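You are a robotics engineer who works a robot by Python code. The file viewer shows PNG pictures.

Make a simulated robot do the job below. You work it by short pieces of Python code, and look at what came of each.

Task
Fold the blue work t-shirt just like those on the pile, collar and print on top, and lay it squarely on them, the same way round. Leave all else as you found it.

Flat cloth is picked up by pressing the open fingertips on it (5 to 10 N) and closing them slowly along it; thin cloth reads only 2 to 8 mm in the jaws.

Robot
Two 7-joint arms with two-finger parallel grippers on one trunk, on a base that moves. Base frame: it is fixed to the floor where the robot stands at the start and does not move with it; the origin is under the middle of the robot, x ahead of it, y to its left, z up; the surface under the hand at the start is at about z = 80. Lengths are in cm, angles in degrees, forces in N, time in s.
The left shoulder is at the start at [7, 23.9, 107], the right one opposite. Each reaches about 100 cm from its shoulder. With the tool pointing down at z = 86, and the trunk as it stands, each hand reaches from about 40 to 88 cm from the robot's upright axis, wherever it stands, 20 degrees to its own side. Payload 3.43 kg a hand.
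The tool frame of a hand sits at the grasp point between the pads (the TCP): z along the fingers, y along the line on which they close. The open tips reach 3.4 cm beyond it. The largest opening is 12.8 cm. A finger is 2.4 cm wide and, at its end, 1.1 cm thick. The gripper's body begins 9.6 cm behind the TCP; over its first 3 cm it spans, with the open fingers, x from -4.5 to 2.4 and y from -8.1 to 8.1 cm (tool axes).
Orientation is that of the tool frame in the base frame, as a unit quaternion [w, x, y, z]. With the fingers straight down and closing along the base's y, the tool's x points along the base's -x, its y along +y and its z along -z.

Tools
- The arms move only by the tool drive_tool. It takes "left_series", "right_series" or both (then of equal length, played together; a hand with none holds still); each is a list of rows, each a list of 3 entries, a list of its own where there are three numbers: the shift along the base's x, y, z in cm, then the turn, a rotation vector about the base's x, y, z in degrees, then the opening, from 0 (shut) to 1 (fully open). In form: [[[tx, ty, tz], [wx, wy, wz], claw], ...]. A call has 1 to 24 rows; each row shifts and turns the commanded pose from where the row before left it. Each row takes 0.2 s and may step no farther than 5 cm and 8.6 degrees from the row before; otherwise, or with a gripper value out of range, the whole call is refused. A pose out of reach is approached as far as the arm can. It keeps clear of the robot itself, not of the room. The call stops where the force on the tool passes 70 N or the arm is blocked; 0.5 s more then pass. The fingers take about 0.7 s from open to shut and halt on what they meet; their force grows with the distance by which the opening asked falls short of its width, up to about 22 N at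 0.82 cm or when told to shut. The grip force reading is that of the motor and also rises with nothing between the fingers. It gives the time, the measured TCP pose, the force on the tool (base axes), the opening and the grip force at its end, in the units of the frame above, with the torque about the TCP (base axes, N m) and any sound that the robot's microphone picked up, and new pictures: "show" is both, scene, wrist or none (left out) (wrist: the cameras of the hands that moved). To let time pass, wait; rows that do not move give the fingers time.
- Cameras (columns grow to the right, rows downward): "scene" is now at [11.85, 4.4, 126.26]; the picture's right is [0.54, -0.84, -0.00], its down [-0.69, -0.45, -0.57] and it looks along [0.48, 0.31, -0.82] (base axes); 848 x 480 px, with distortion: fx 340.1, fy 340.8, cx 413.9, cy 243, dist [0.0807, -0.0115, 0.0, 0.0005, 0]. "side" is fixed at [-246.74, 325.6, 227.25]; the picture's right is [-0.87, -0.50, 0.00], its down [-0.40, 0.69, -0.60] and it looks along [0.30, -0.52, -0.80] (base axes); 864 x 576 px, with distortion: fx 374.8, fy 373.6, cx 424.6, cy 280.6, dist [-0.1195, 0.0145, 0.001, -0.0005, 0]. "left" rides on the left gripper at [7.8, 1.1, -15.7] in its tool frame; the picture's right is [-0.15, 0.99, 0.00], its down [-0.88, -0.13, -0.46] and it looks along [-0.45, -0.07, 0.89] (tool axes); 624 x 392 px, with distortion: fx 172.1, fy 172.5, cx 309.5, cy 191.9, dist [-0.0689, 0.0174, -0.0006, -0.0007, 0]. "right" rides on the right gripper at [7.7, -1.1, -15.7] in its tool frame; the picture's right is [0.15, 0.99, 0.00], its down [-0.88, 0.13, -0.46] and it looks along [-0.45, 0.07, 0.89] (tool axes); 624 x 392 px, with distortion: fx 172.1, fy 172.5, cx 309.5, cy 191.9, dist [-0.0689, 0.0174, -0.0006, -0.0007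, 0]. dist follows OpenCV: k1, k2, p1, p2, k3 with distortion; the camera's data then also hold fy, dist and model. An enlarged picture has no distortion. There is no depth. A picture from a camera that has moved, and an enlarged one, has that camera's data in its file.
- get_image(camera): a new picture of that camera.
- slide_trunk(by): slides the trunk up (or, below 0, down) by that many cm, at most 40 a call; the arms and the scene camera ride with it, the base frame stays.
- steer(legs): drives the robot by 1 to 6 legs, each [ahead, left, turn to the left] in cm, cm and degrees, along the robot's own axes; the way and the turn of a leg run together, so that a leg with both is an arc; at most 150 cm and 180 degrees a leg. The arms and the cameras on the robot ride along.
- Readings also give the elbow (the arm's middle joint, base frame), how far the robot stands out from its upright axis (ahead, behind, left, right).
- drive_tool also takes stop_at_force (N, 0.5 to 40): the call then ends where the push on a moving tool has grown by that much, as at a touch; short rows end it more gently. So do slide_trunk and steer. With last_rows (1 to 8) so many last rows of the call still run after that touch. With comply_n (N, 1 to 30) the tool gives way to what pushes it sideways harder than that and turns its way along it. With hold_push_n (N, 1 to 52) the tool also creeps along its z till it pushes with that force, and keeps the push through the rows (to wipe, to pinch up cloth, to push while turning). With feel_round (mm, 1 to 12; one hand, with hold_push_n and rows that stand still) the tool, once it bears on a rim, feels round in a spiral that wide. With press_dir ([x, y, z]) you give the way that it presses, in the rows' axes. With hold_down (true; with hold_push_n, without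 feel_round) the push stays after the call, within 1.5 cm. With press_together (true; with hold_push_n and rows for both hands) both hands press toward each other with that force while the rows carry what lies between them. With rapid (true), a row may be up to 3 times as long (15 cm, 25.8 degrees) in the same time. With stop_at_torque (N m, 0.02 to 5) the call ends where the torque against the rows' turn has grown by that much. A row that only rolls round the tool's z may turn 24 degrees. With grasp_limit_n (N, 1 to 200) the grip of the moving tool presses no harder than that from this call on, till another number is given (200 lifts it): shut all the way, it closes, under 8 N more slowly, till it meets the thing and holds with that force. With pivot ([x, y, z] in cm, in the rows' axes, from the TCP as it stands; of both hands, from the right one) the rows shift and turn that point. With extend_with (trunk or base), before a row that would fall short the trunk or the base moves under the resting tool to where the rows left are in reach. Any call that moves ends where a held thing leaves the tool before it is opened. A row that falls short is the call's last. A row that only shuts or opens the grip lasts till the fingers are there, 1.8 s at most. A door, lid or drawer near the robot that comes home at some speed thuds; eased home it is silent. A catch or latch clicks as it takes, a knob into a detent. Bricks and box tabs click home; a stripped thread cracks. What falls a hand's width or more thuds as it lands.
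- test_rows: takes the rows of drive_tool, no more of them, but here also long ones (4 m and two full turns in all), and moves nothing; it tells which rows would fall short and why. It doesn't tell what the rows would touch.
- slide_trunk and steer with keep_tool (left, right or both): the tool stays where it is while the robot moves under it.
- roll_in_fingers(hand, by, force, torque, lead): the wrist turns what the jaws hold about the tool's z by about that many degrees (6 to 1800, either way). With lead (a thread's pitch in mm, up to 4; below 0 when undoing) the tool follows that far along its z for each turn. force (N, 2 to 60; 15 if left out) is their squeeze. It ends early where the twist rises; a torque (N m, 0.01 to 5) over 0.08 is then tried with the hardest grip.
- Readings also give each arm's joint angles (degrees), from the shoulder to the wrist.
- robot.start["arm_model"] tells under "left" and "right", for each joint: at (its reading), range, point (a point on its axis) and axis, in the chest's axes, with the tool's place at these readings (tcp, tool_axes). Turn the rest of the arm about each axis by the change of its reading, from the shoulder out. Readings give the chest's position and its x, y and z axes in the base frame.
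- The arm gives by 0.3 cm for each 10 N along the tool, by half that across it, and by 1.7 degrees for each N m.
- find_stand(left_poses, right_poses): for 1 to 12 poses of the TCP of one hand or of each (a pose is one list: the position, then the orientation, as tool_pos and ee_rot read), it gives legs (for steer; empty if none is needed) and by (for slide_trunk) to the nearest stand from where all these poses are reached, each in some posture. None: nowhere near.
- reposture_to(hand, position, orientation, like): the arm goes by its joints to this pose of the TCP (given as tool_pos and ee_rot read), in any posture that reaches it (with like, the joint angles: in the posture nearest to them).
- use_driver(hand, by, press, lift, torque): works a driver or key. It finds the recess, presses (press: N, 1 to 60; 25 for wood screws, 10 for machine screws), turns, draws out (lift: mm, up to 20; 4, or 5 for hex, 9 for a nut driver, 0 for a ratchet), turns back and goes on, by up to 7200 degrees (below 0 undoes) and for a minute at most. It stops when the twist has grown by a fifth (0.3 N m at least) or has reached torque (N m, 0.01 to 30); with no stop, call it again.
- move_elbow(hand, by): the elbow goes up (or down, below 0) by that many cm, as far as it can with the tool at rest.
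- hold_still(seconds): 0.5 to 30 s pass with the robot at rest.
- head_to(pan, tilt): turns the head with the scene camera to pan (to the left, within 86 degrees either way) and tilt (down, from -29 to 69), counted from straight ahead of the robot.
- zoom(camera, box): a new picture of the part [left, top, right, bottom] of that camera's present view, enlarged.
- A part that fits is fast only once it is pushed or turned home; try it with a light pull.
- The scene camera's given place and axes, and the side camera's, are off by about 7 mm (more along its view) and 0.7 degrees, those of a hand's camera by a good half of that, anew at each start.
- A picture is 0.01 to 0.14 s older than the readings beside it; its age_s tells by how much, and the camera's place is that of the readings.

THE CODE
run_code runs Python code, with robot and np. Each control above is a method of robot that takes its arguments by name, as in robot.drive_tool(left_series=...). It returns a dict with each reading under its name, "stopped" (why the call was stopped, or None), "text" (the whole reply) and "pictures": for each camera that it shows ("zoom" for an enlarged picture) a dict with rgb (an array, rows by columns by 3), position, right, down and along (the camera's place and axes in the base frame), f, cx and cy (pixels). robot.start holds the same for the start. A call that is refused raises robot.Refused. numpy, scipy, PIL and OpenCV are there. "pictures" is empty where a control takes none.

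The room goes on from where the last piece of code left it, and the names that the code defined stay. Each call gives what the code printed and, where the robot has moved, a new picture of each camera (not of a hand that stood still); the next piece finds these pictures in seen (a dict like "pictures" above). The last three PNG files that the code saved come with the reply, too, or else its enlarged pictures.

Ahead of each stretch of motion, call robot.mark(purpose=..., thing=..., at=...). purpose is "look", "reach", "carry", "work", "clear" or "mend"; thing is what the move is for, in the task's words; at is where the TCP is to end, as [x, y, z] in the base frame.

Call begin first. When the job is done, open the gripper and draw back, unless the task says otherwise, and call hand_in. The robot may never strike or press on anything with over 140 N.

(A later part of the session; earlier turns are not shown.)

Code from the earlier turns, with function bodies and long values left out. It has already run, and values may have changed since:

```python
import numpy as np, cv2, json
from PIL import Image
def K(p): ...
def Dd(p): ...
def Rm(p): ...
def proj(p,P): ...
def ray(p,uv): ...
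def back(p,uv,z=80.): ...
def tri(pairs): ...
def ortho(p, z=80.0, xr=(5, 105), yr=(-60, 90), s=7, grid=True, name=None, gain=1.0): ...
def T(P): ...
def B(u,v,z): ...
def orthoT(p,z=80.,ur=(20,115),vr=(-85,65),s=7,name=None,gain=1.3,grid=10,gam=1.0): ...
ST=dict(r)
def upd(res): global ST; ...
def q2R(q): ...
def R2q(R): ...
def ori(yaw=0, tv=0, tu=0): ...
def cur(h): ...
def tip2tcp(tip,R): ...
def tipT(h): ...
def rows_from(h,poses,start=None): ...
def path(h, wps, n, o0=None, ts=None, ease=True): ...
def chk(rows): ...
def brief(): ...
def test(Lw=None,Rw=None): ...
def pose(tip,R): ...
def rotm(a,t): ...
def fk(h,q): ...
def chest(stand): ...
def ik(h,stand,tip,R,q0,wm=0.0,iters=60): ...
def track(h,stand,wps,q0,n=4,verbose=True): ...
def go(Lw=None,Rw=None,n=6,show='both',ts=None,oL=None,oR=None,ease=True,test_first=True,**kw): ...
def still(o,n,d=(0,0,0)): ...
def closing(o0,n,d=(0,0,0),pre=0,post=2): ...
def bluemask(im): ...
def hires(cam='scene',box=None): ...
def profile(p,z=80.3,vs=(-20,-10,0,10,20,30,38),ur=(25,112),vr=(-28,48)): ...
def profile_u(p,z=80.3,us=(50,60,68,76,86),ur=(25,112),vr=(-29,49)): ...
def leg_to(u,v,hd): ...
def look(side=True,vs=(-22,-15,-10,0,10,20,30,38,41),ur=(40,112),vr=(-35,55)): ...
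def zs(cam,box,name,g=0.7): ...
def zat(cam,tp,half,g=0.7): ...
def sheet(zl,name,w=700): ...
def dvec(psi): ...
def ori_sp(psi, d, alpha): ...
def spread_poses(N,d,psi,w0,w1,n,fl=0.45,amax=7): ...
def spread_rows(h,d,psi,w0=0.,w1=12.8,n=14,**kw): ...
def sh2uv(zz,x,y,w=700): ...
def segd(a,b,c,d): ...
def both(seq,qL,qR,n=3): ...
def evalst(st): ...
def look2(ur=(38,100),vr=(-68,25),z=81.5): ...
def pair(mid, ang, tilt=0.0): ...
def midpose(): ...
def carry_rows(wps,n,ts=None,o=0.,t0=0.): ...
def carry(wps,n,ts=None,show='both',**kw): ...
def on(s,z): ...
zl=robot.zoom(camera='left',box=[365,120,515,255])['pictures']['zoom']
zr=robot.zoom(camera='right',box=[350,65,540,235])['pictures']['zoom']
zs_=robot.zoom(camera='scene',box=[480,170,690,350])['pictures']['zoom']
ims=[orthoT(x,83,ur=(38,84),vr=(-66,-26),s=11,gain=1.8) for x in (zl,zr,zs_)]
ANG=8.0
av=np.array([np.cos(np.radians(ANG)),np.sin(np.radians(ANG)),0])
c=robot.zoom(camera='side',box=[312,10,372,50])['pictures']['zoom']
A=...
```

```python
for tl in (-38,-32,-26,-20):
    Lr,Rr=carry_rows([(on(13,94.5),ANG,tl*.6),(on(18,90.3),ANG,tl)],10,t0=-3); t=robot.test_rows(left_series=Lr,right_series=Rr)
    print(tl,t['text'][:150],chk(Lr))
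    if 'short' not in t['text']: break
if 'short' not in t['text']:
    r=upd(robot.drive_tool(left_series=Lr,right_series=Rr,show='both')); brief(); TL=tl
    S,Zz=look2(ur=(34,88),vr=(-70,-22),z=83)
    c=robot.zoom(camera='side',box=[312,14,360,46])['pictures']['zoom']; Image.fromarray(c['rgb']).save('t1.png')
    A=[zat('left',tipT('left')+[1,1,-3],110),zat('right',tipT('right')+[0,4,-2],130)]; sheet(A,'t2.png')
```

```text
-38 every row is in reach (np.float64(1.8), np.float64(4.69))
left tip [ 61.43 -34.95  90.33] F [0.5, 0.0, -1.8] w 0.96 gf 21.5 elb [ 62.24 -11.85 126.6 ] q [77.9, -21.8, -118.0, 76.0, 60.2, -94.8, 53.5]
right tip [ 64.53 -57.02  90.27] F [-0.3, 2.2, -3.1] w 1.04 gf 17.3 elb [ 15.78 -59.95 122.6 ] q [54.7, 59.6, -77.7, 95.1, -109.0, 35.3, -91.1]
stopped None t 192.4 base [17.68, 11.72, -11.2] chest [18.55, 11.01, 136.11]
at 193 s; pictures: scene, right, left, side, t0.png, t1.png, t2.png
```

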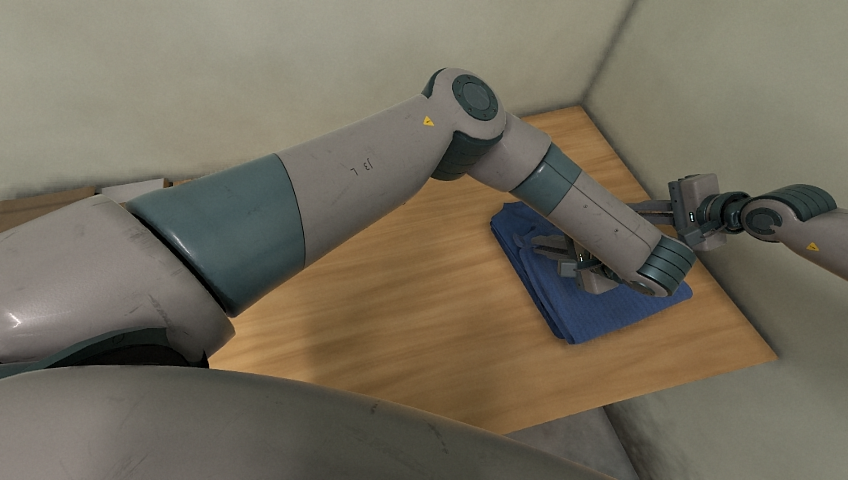

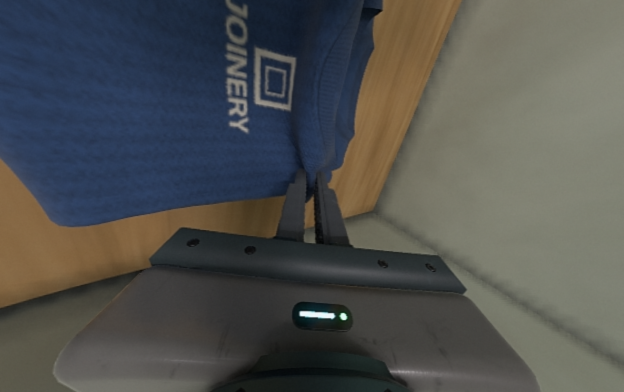

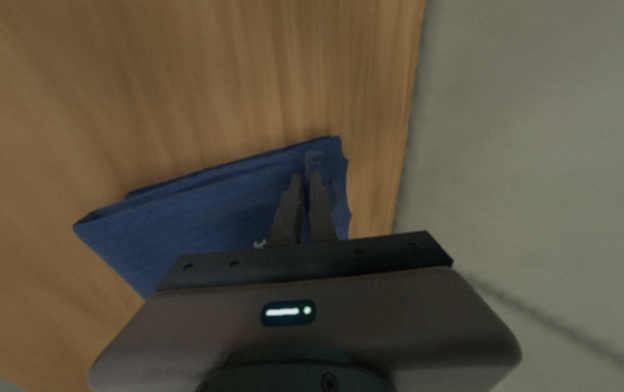

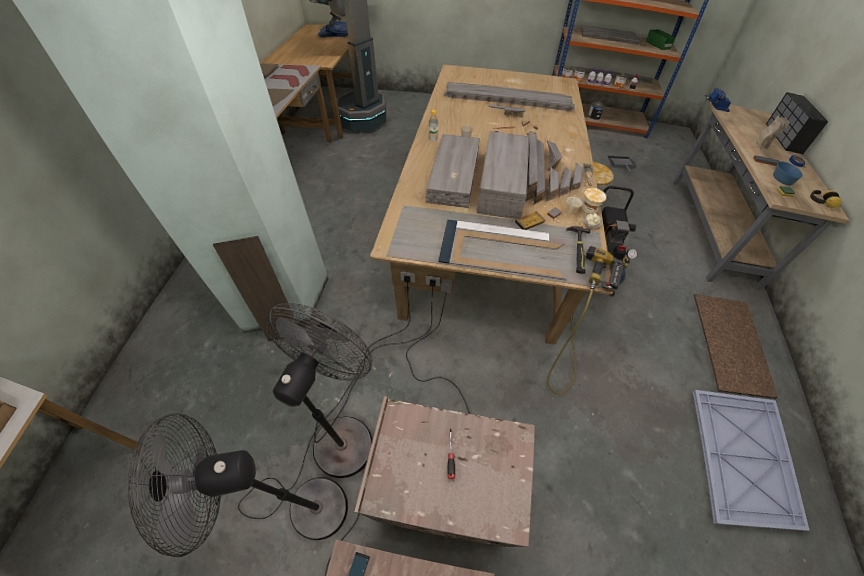

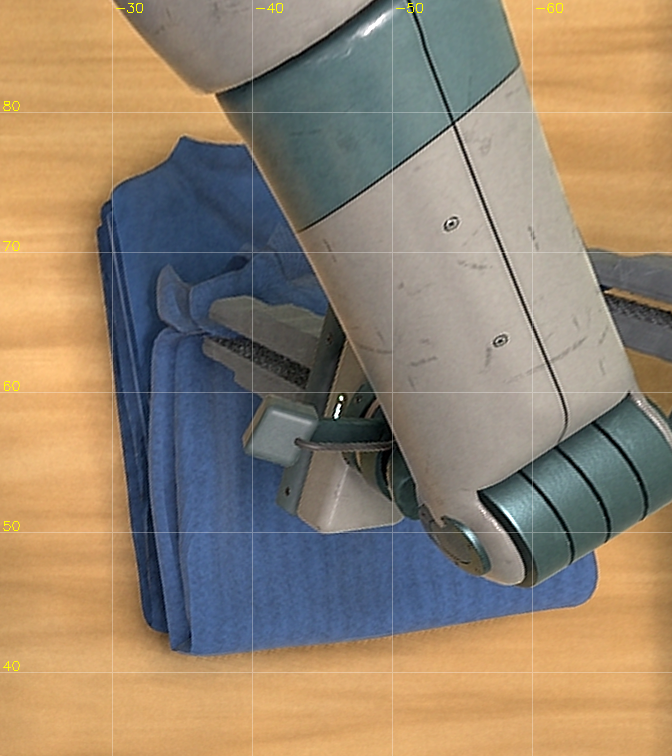

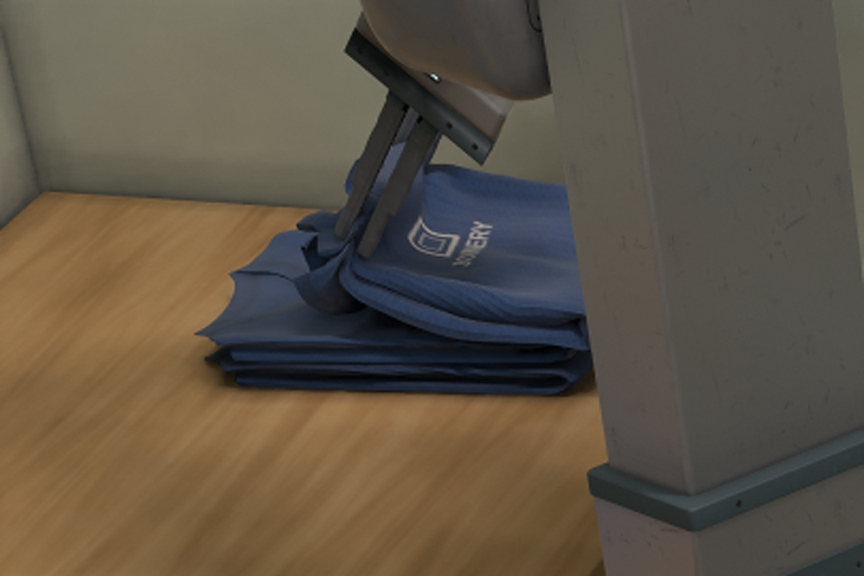

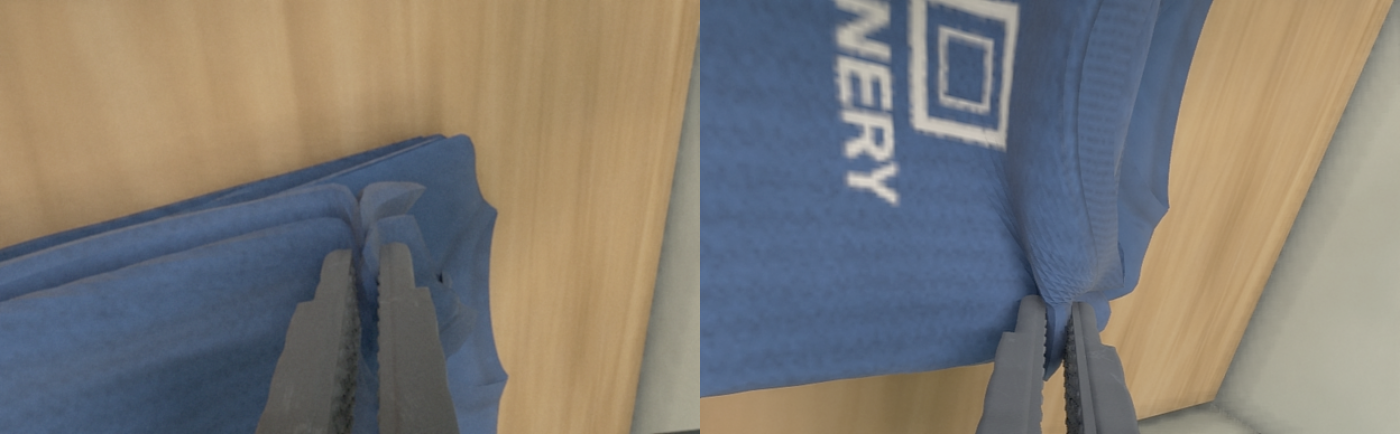

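```python
Lr,Rr=carry_rows([(on(20.2,89.6),ANG,-37),(on(21,87),ANG,-28),(on(21.5,85.3),ANG,-12)],11,t0=-38,ts=[.3,.65,1]); t=robot.test_rows(left_series=Lr,right_series=Rr); print(t['text'],chk(Lr))
if 'short' not in t['text']:
    r=upd(robot.drive_tool(left_series=Lr,right_series=Rr,show='both')); brief()
    S,Zz=look2(ur=(34,88),vr=(-70,-22),z=84.5)
    c=robot.zoom(camera='side',box=[312,14,360,46])['pictures']['zoom']; Image.fromarray(c['rgb']).save('t1.png')
    zl=robot.zoom(camera='left',box=[60,60,500,300])['pictures']['zoom']; zr=robot.zoom(camera='right',box=[60,0,500,260])['pictures']['zoom']
    Image.fromarray(np.hstack([orthoT(x,84,ur=(38,84),vr=(-66,-26),s=14,gain=1.8) for x in (zl,zr)])).save('t2.png')
```

```text
every row is in reach (np.float64(1.04), np.float64(4.33))
left tip [ 64.9  -34.56  85.75] F [-0.7, -1.8, 8.6] w 0.96 gf 22.1 elb [ 69.13  -4.45 122.7 ] q [72.4, -7.5, -105.2, 73.4, 64.9, -79.9, 35.3]
right tip [ 68.13 -56.53  85.69] F [-1.2, 1.1, 6.6] w 1.04 gf 17.6 elb [ 29.73 -57.   121.99] q [64.8, 41.5, -83.9, 74.8, -104.8, 62.3, -93.2]
stopped None t 195.3 base [17.68, 11.72, -11.2] chest [18.46, 11.18, 136.23]
at 195 s; pictures: scene, right, left, side, t0.png, t1.png, t2.png
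```

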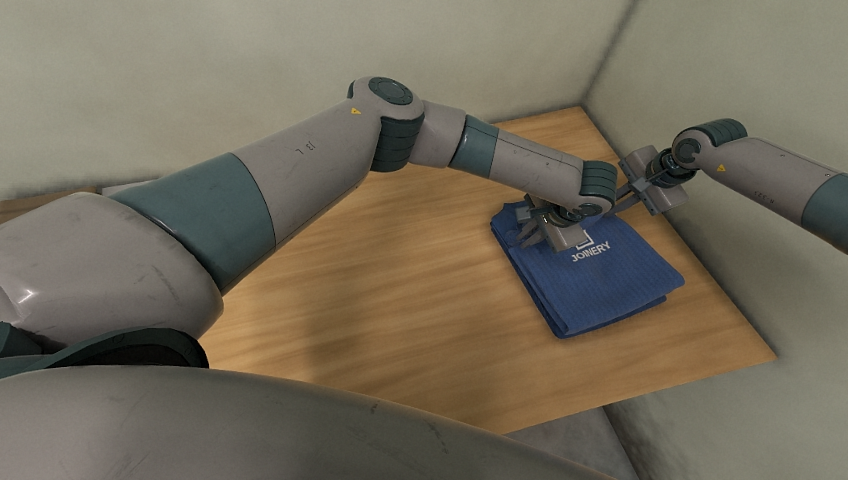

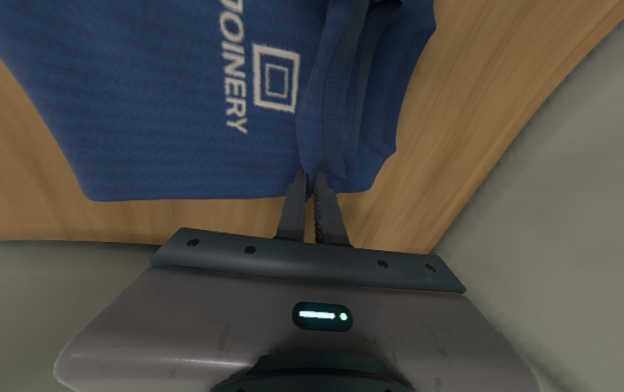

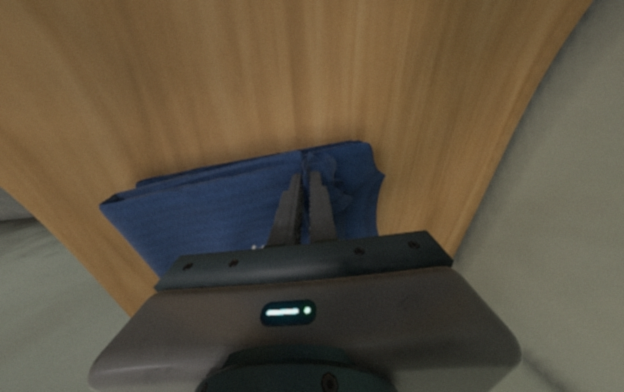

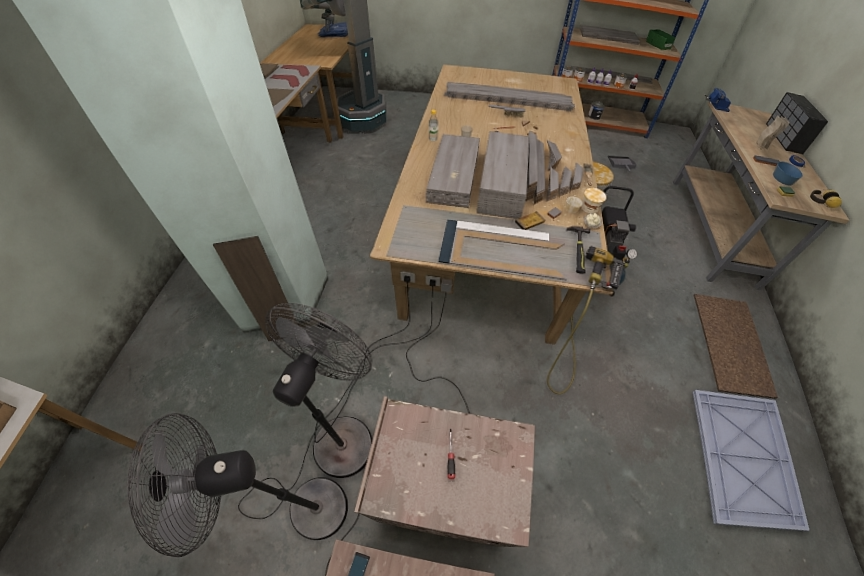

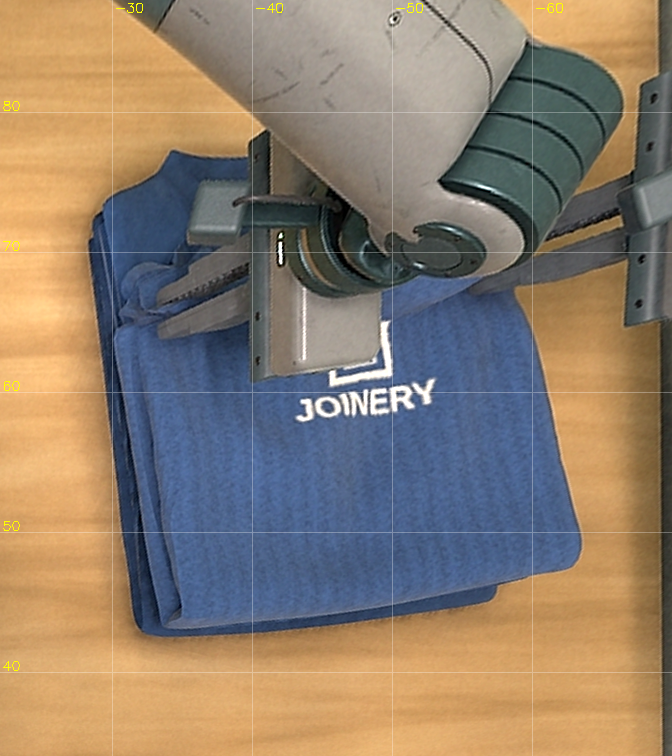

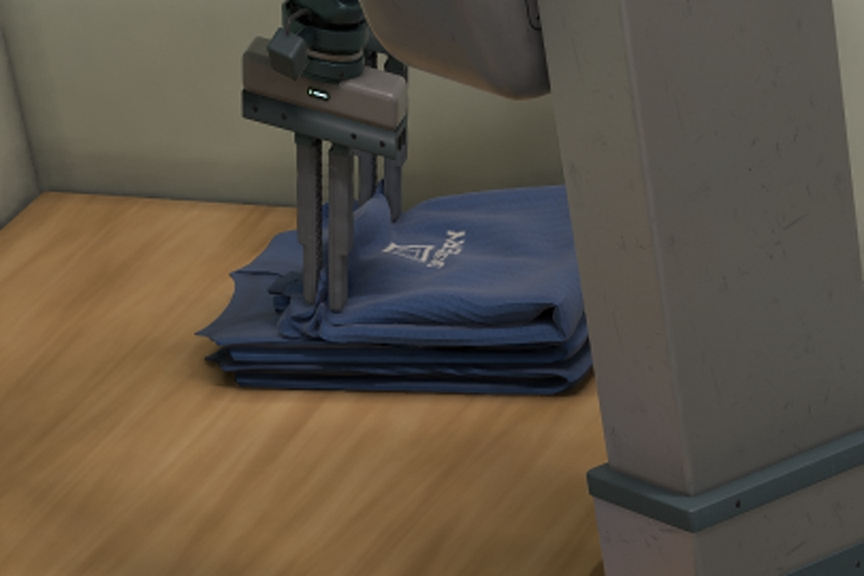

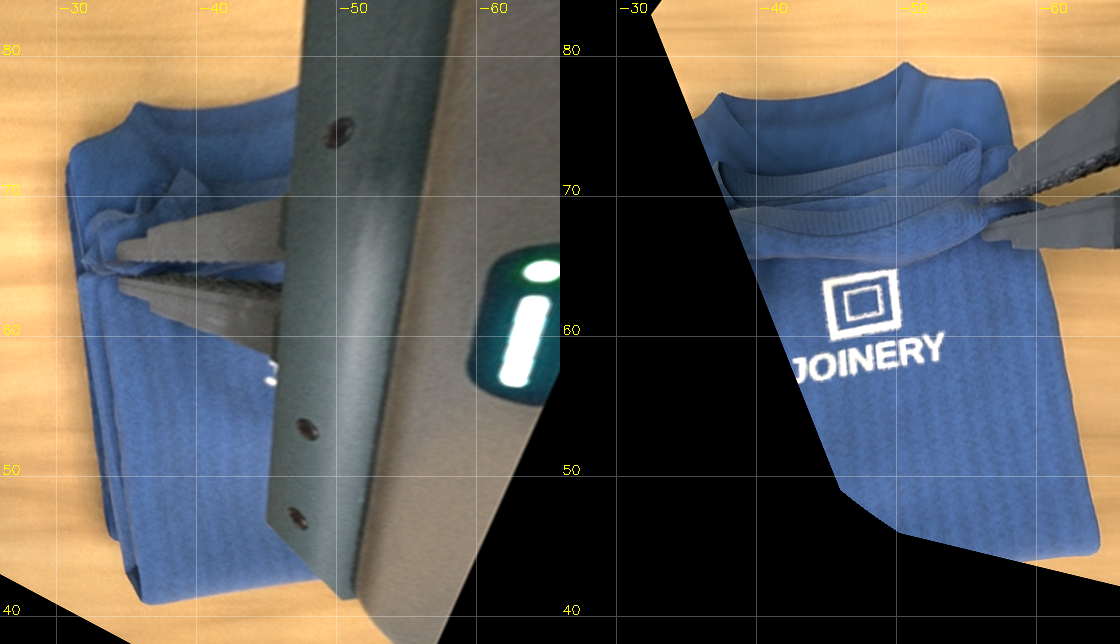

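```python
A=[zat('left',tipT('left')+[1,1,-1],55),zat('right',tipT('right')+[2,3,-1],90),zat('scene',tipT('left')+[2,0,-1],40),zat('side',tipT('left')+[1,0,-1],8)]
sheet(A,'t2.png')
```

```text
at 195 s; pictures: t2.png
```

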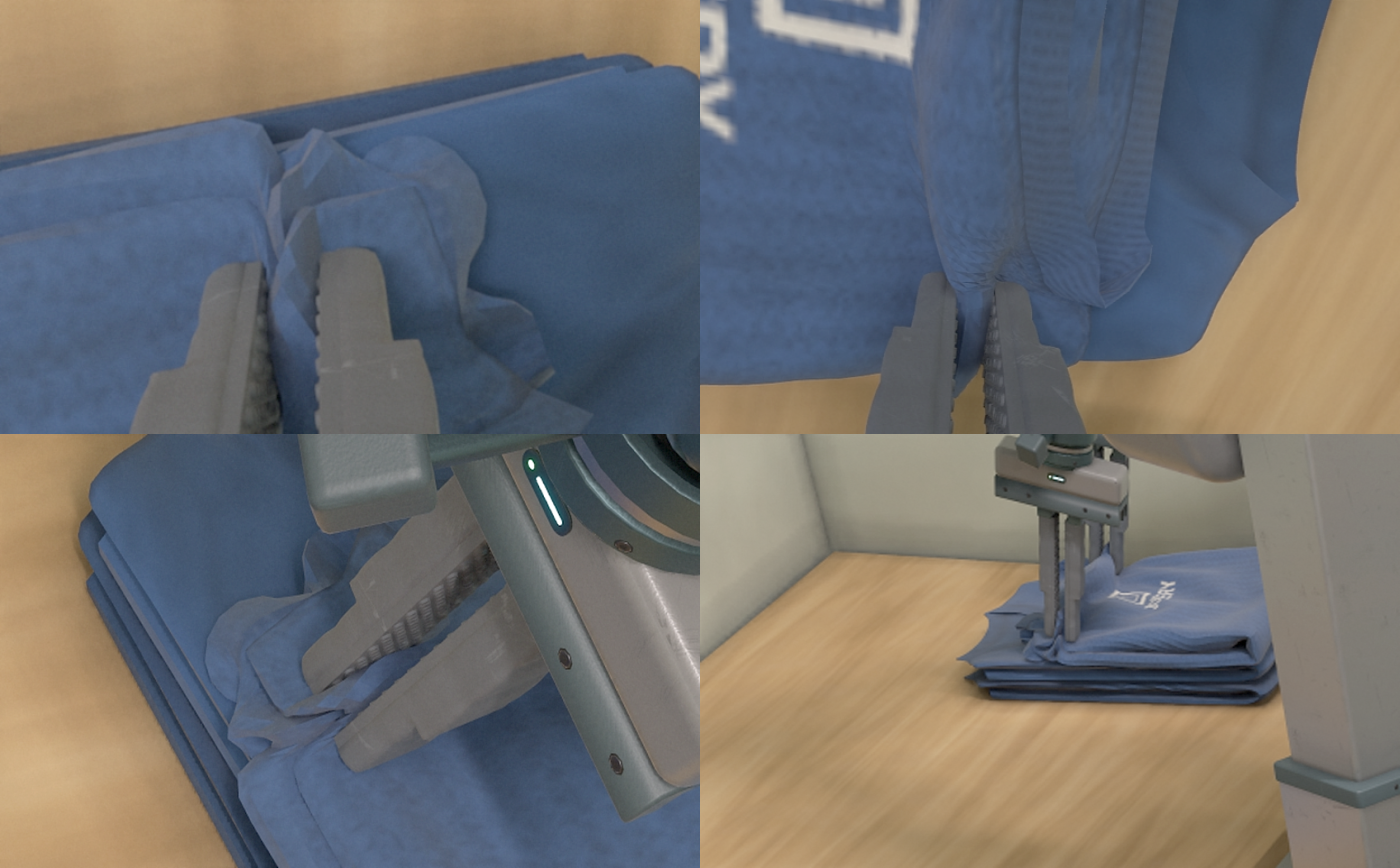

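```python
robot.mark(purpose='mend',thing='hem end of the folded blue t-shirt, tucked under on the pile',at=list(tip2tcp(B(60,-35.2,85.8),ori(-82))))
Lr,Rr=carry_rows([(on(20.5,87),ANG,-20),(on(18,87),ANG,-26),(on(16,86.2),ANG,-26)],9,t0=-12,ts=[.3,.65,1]); t=robot.test_rows(left_series=Lr,right_series=Rr); print(t['text'],chk(Lr))
def pilelook():
    S,Zz=look2(ur=(34,88),vr=(-70,-22),z=84.5)
    c=robot.zoom(camera='side',box=[312,14,360,46])['pictures']['zoom']; Image.fromarray(c['rgb']).save('t1.png')
    A=[zat('left',tipT('left')+[2,0,-1],70),zat('right',tipT('right')+[2,3,-1],100),zat('scene',tipT('left')+[3,0,-1],45),zat('scene',tipT('right')+[3,0,-1],45)]
    sheet(A,'t2.png')
if 'short' not in t['text']:
    r=upd(robot.drive_tool(left_series=Lr,right_series=Rr,show='both')); brief(); pilelook()
```

```text
every row is in reach (np.float64(1.32), np.float64(3.21))
left tip [ 59.77 -35.1   86.01] F [4.8, 1.3, 6.1] w 0.96 gf 21.9 elb [ 63.92  -9.35 122.7 ] q [72.0, -17.3, -112.2, 74.5, 58.5, -89.1, 48.3]
right tip [ 62.74 -57.21  86.17] F [2.6, 2.9, 4.0] w 1.07 gf 18.3 elb [ 18.76 -59.57 122.  ] q [56.9, 55.6, -80.7, 90.9, -109.6, 46.0, -90.2]
stopped None t 197.7 base [17.69, 11.72, -11.2] chest [18.56, 11.17, 136.17]
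at 198 s; pictures: scene, right, left, side, t0.png, t1.png, t2.png
```

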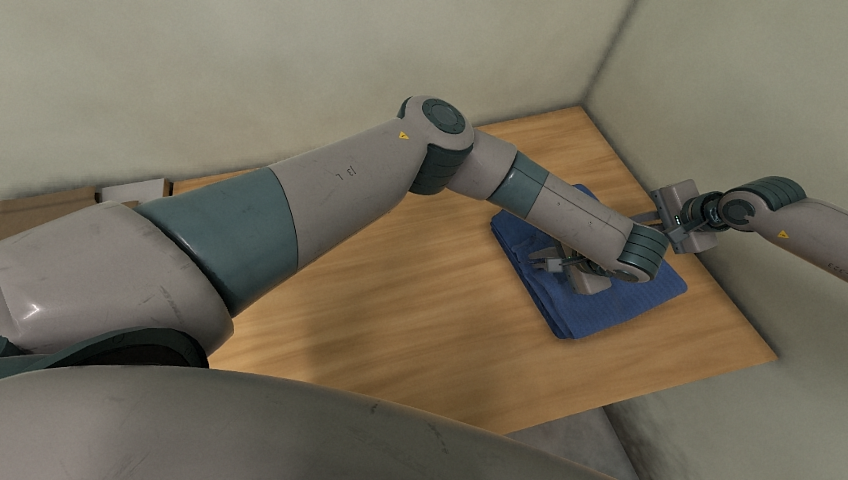

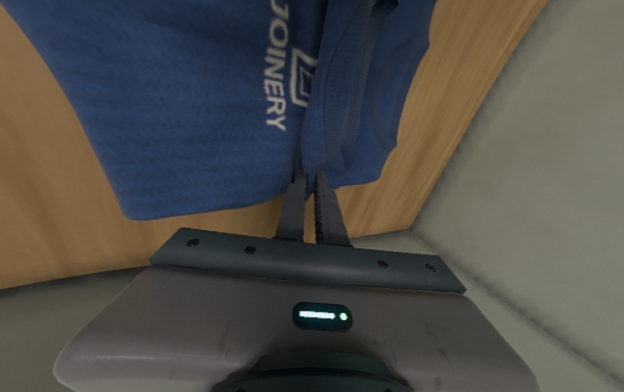

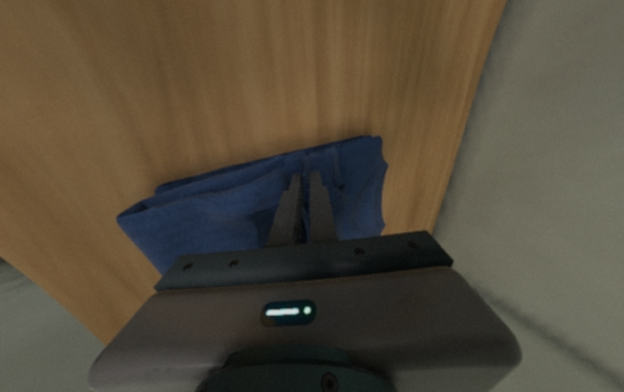

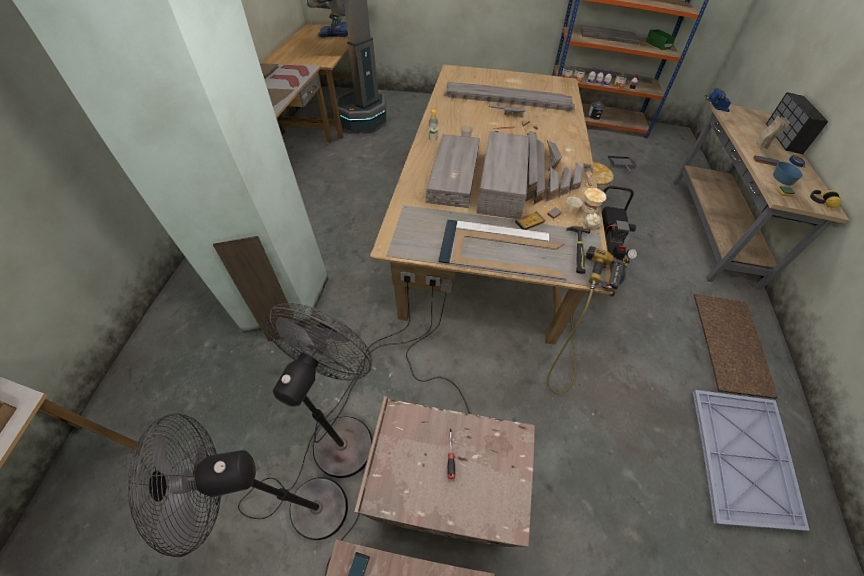

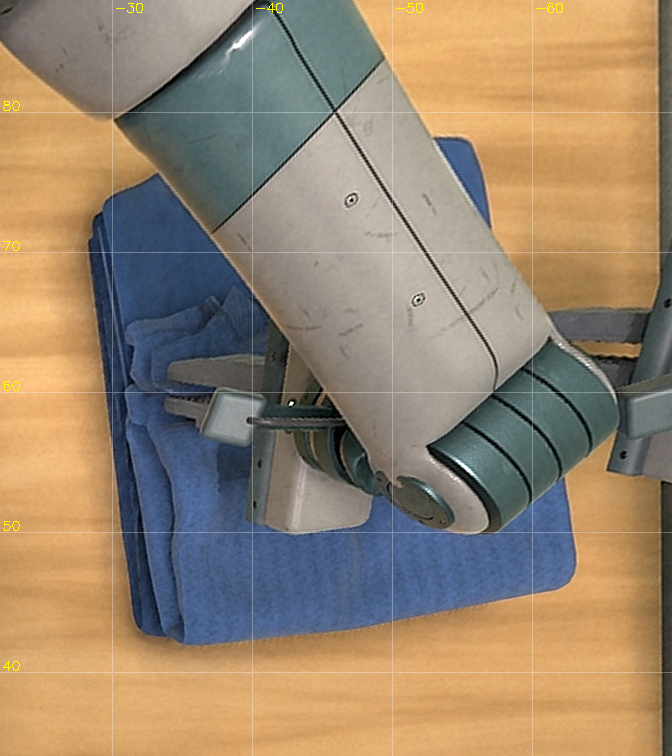

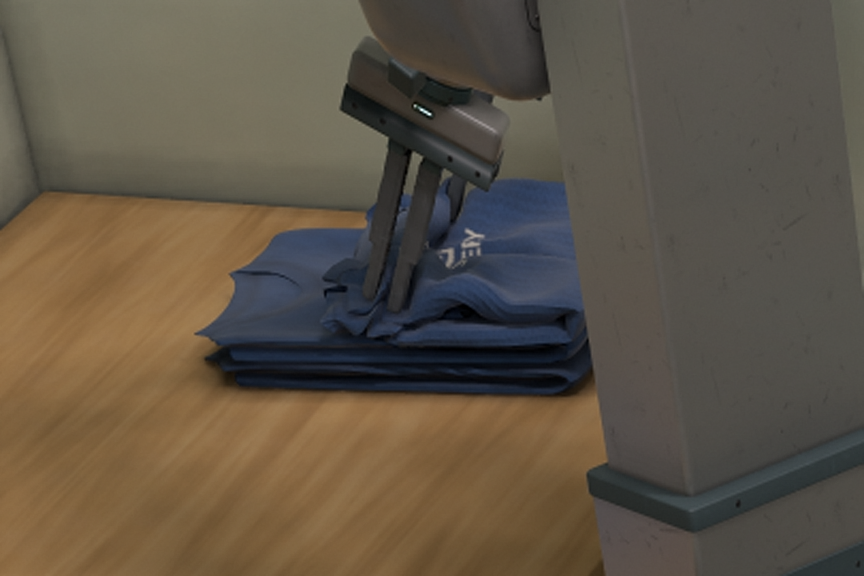

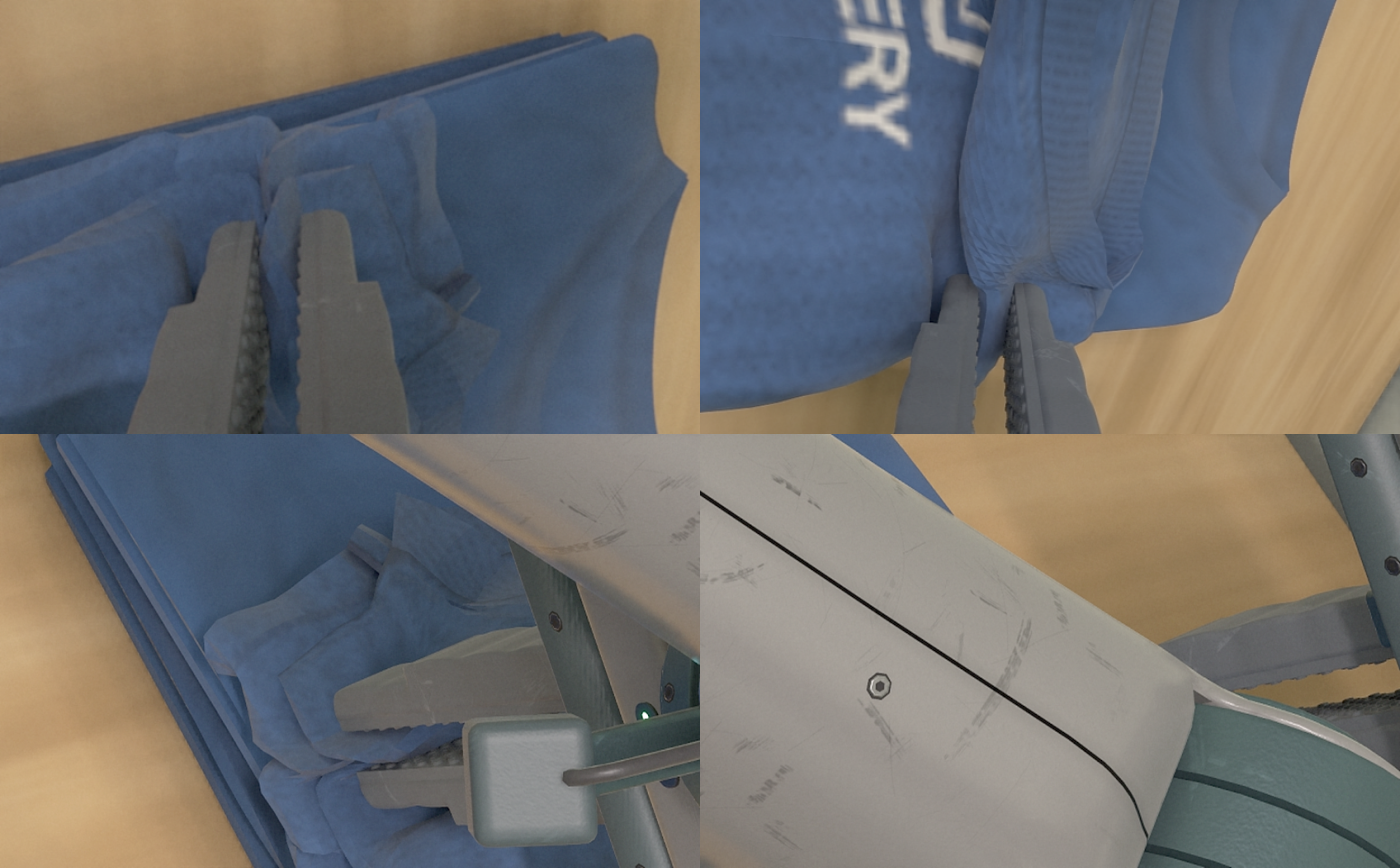

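```python
robot.mark(purpose='carry',thing='folded blue t-shirt, squared on the pile',at=list(tip2tcp(B(65.3,-34.4,85.2),ori(-82))))
Lr,Rr=carry_rows([(on(15.7,86.0),ANG,-13),(on(15.7,85.5),ANG,0)],5,t0=-26,ts=[.5,1]); print(chk(Lr))
r=upd(robot.drive_tool(left_series=Lr,right_series=Rr,show='none')); brief()
A0=[zat('left',tipT('left')+[2,0,-1],70),zat('right',tipT('right')+[2,3,-1],100),zat('scene',tipT('left')+[3,0,-1],45),zat('scene',tipT('right')+[3,0,-1],45)]
sheet(A0,'t3.png')
```

```text
(np.float64(0.41), np.float64(6.9))
left tip [ 59.33 -35.26  85.86] F [5.0, 2.0, 13.2] w 1.04 gf 22.3 elb [ 68.85  -4.04 121.4 ] q [70.1, -7.2, -100.5, 73.4, 72.2, -77.7, 31.7]
right tip [ 62.61 -57.28  85.98] F [3.4, 3.3, 15.4] w 1.18 gf 20.4 elb [ 29.61 -57.38 123.  ] q [66.7, 42.3, -86.1, 75.9, -104.0, 73.5, -92.1]
stopped None t 199.4 base [17.69, 11.73, -11.2] chest [18.54, 11.41, 136.24]
at 200 s; pictures: scene, right, left, side, t3.png
```

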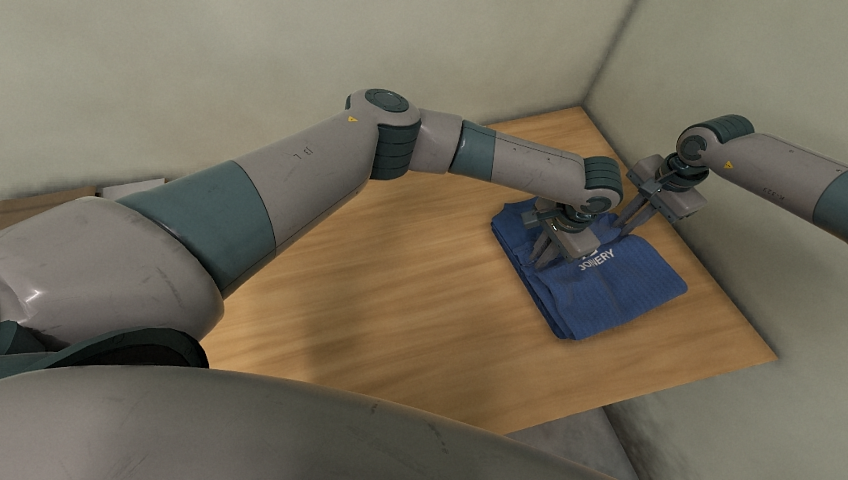

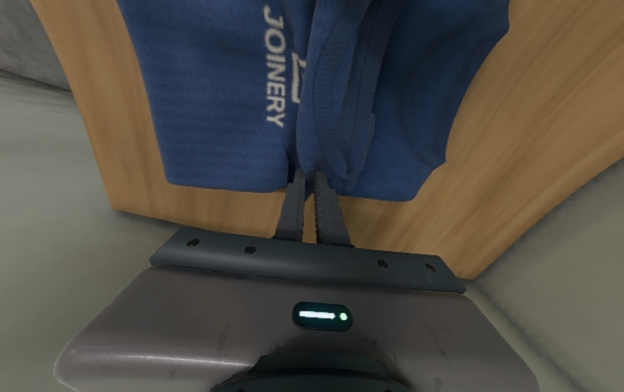

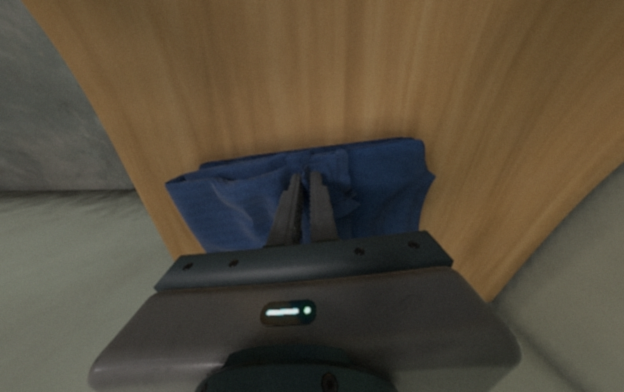

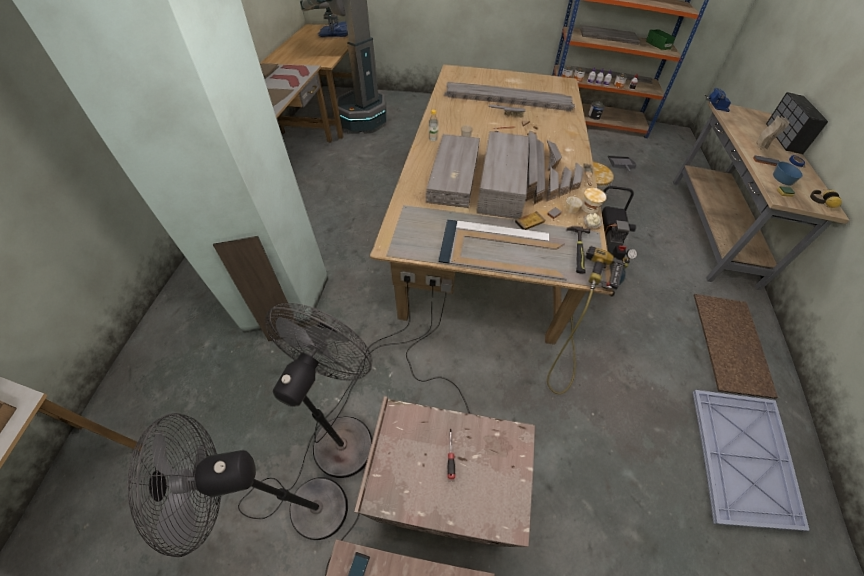

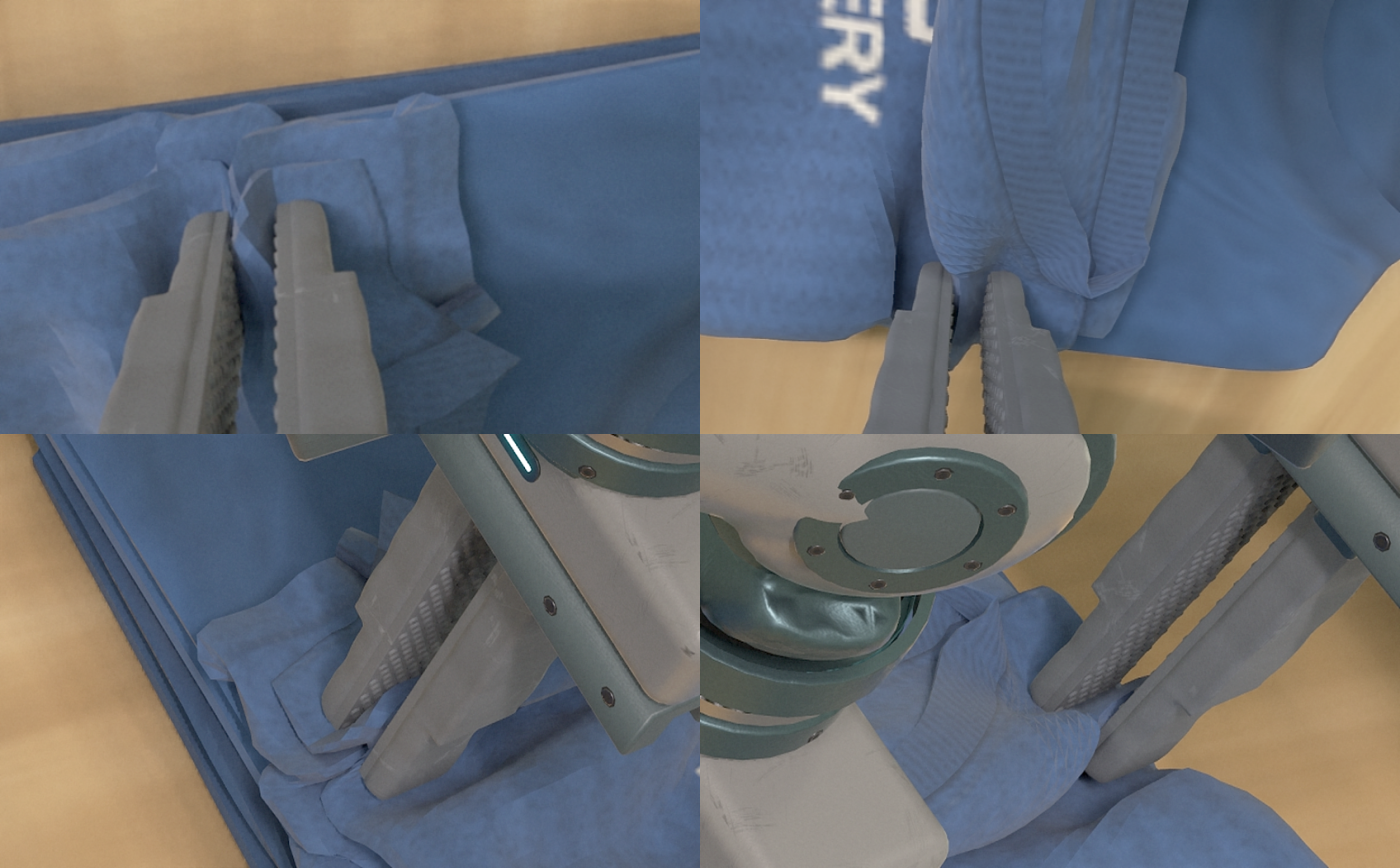

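```python
mv=B(*(av*5.6))
rows=still(0,2,(0,0,0.15))+still(0,3)+still(0,9,mv/9)+still(0,1)
r=upd(robot.drive_tool(left_series=rows,right_series=rows,hold_push_n=2.5,show='both')); brief(); pilelook()
```

```text
left tip [ 64.53 -34.54  86.32] F [-0.6, -1.5, 2.3] w 0.89 gf 22.3 elb [ 70.68  -2.01 121.8 ] q [70.8, -3.5, -98.3, 70.4, 74.4, -77.1, 24.1]
right tip [ 67.69 -56.61  86.6 ] F [-1.8, 0.8, 1.7] w 0.96 gf 15.7 elb [ 35.2  -54.81 123.1 ] q [68.9, 34.3, -86.1, 65.5, -102.8, 76.2, -94.8]
stopped None t 203.1 base [17.68, 11.72, -11.2] chest [18.61, 11.14, 136.22]
at 203 s; pictures: scene, right, left, side, t0.png, t1.png, t2.png
```

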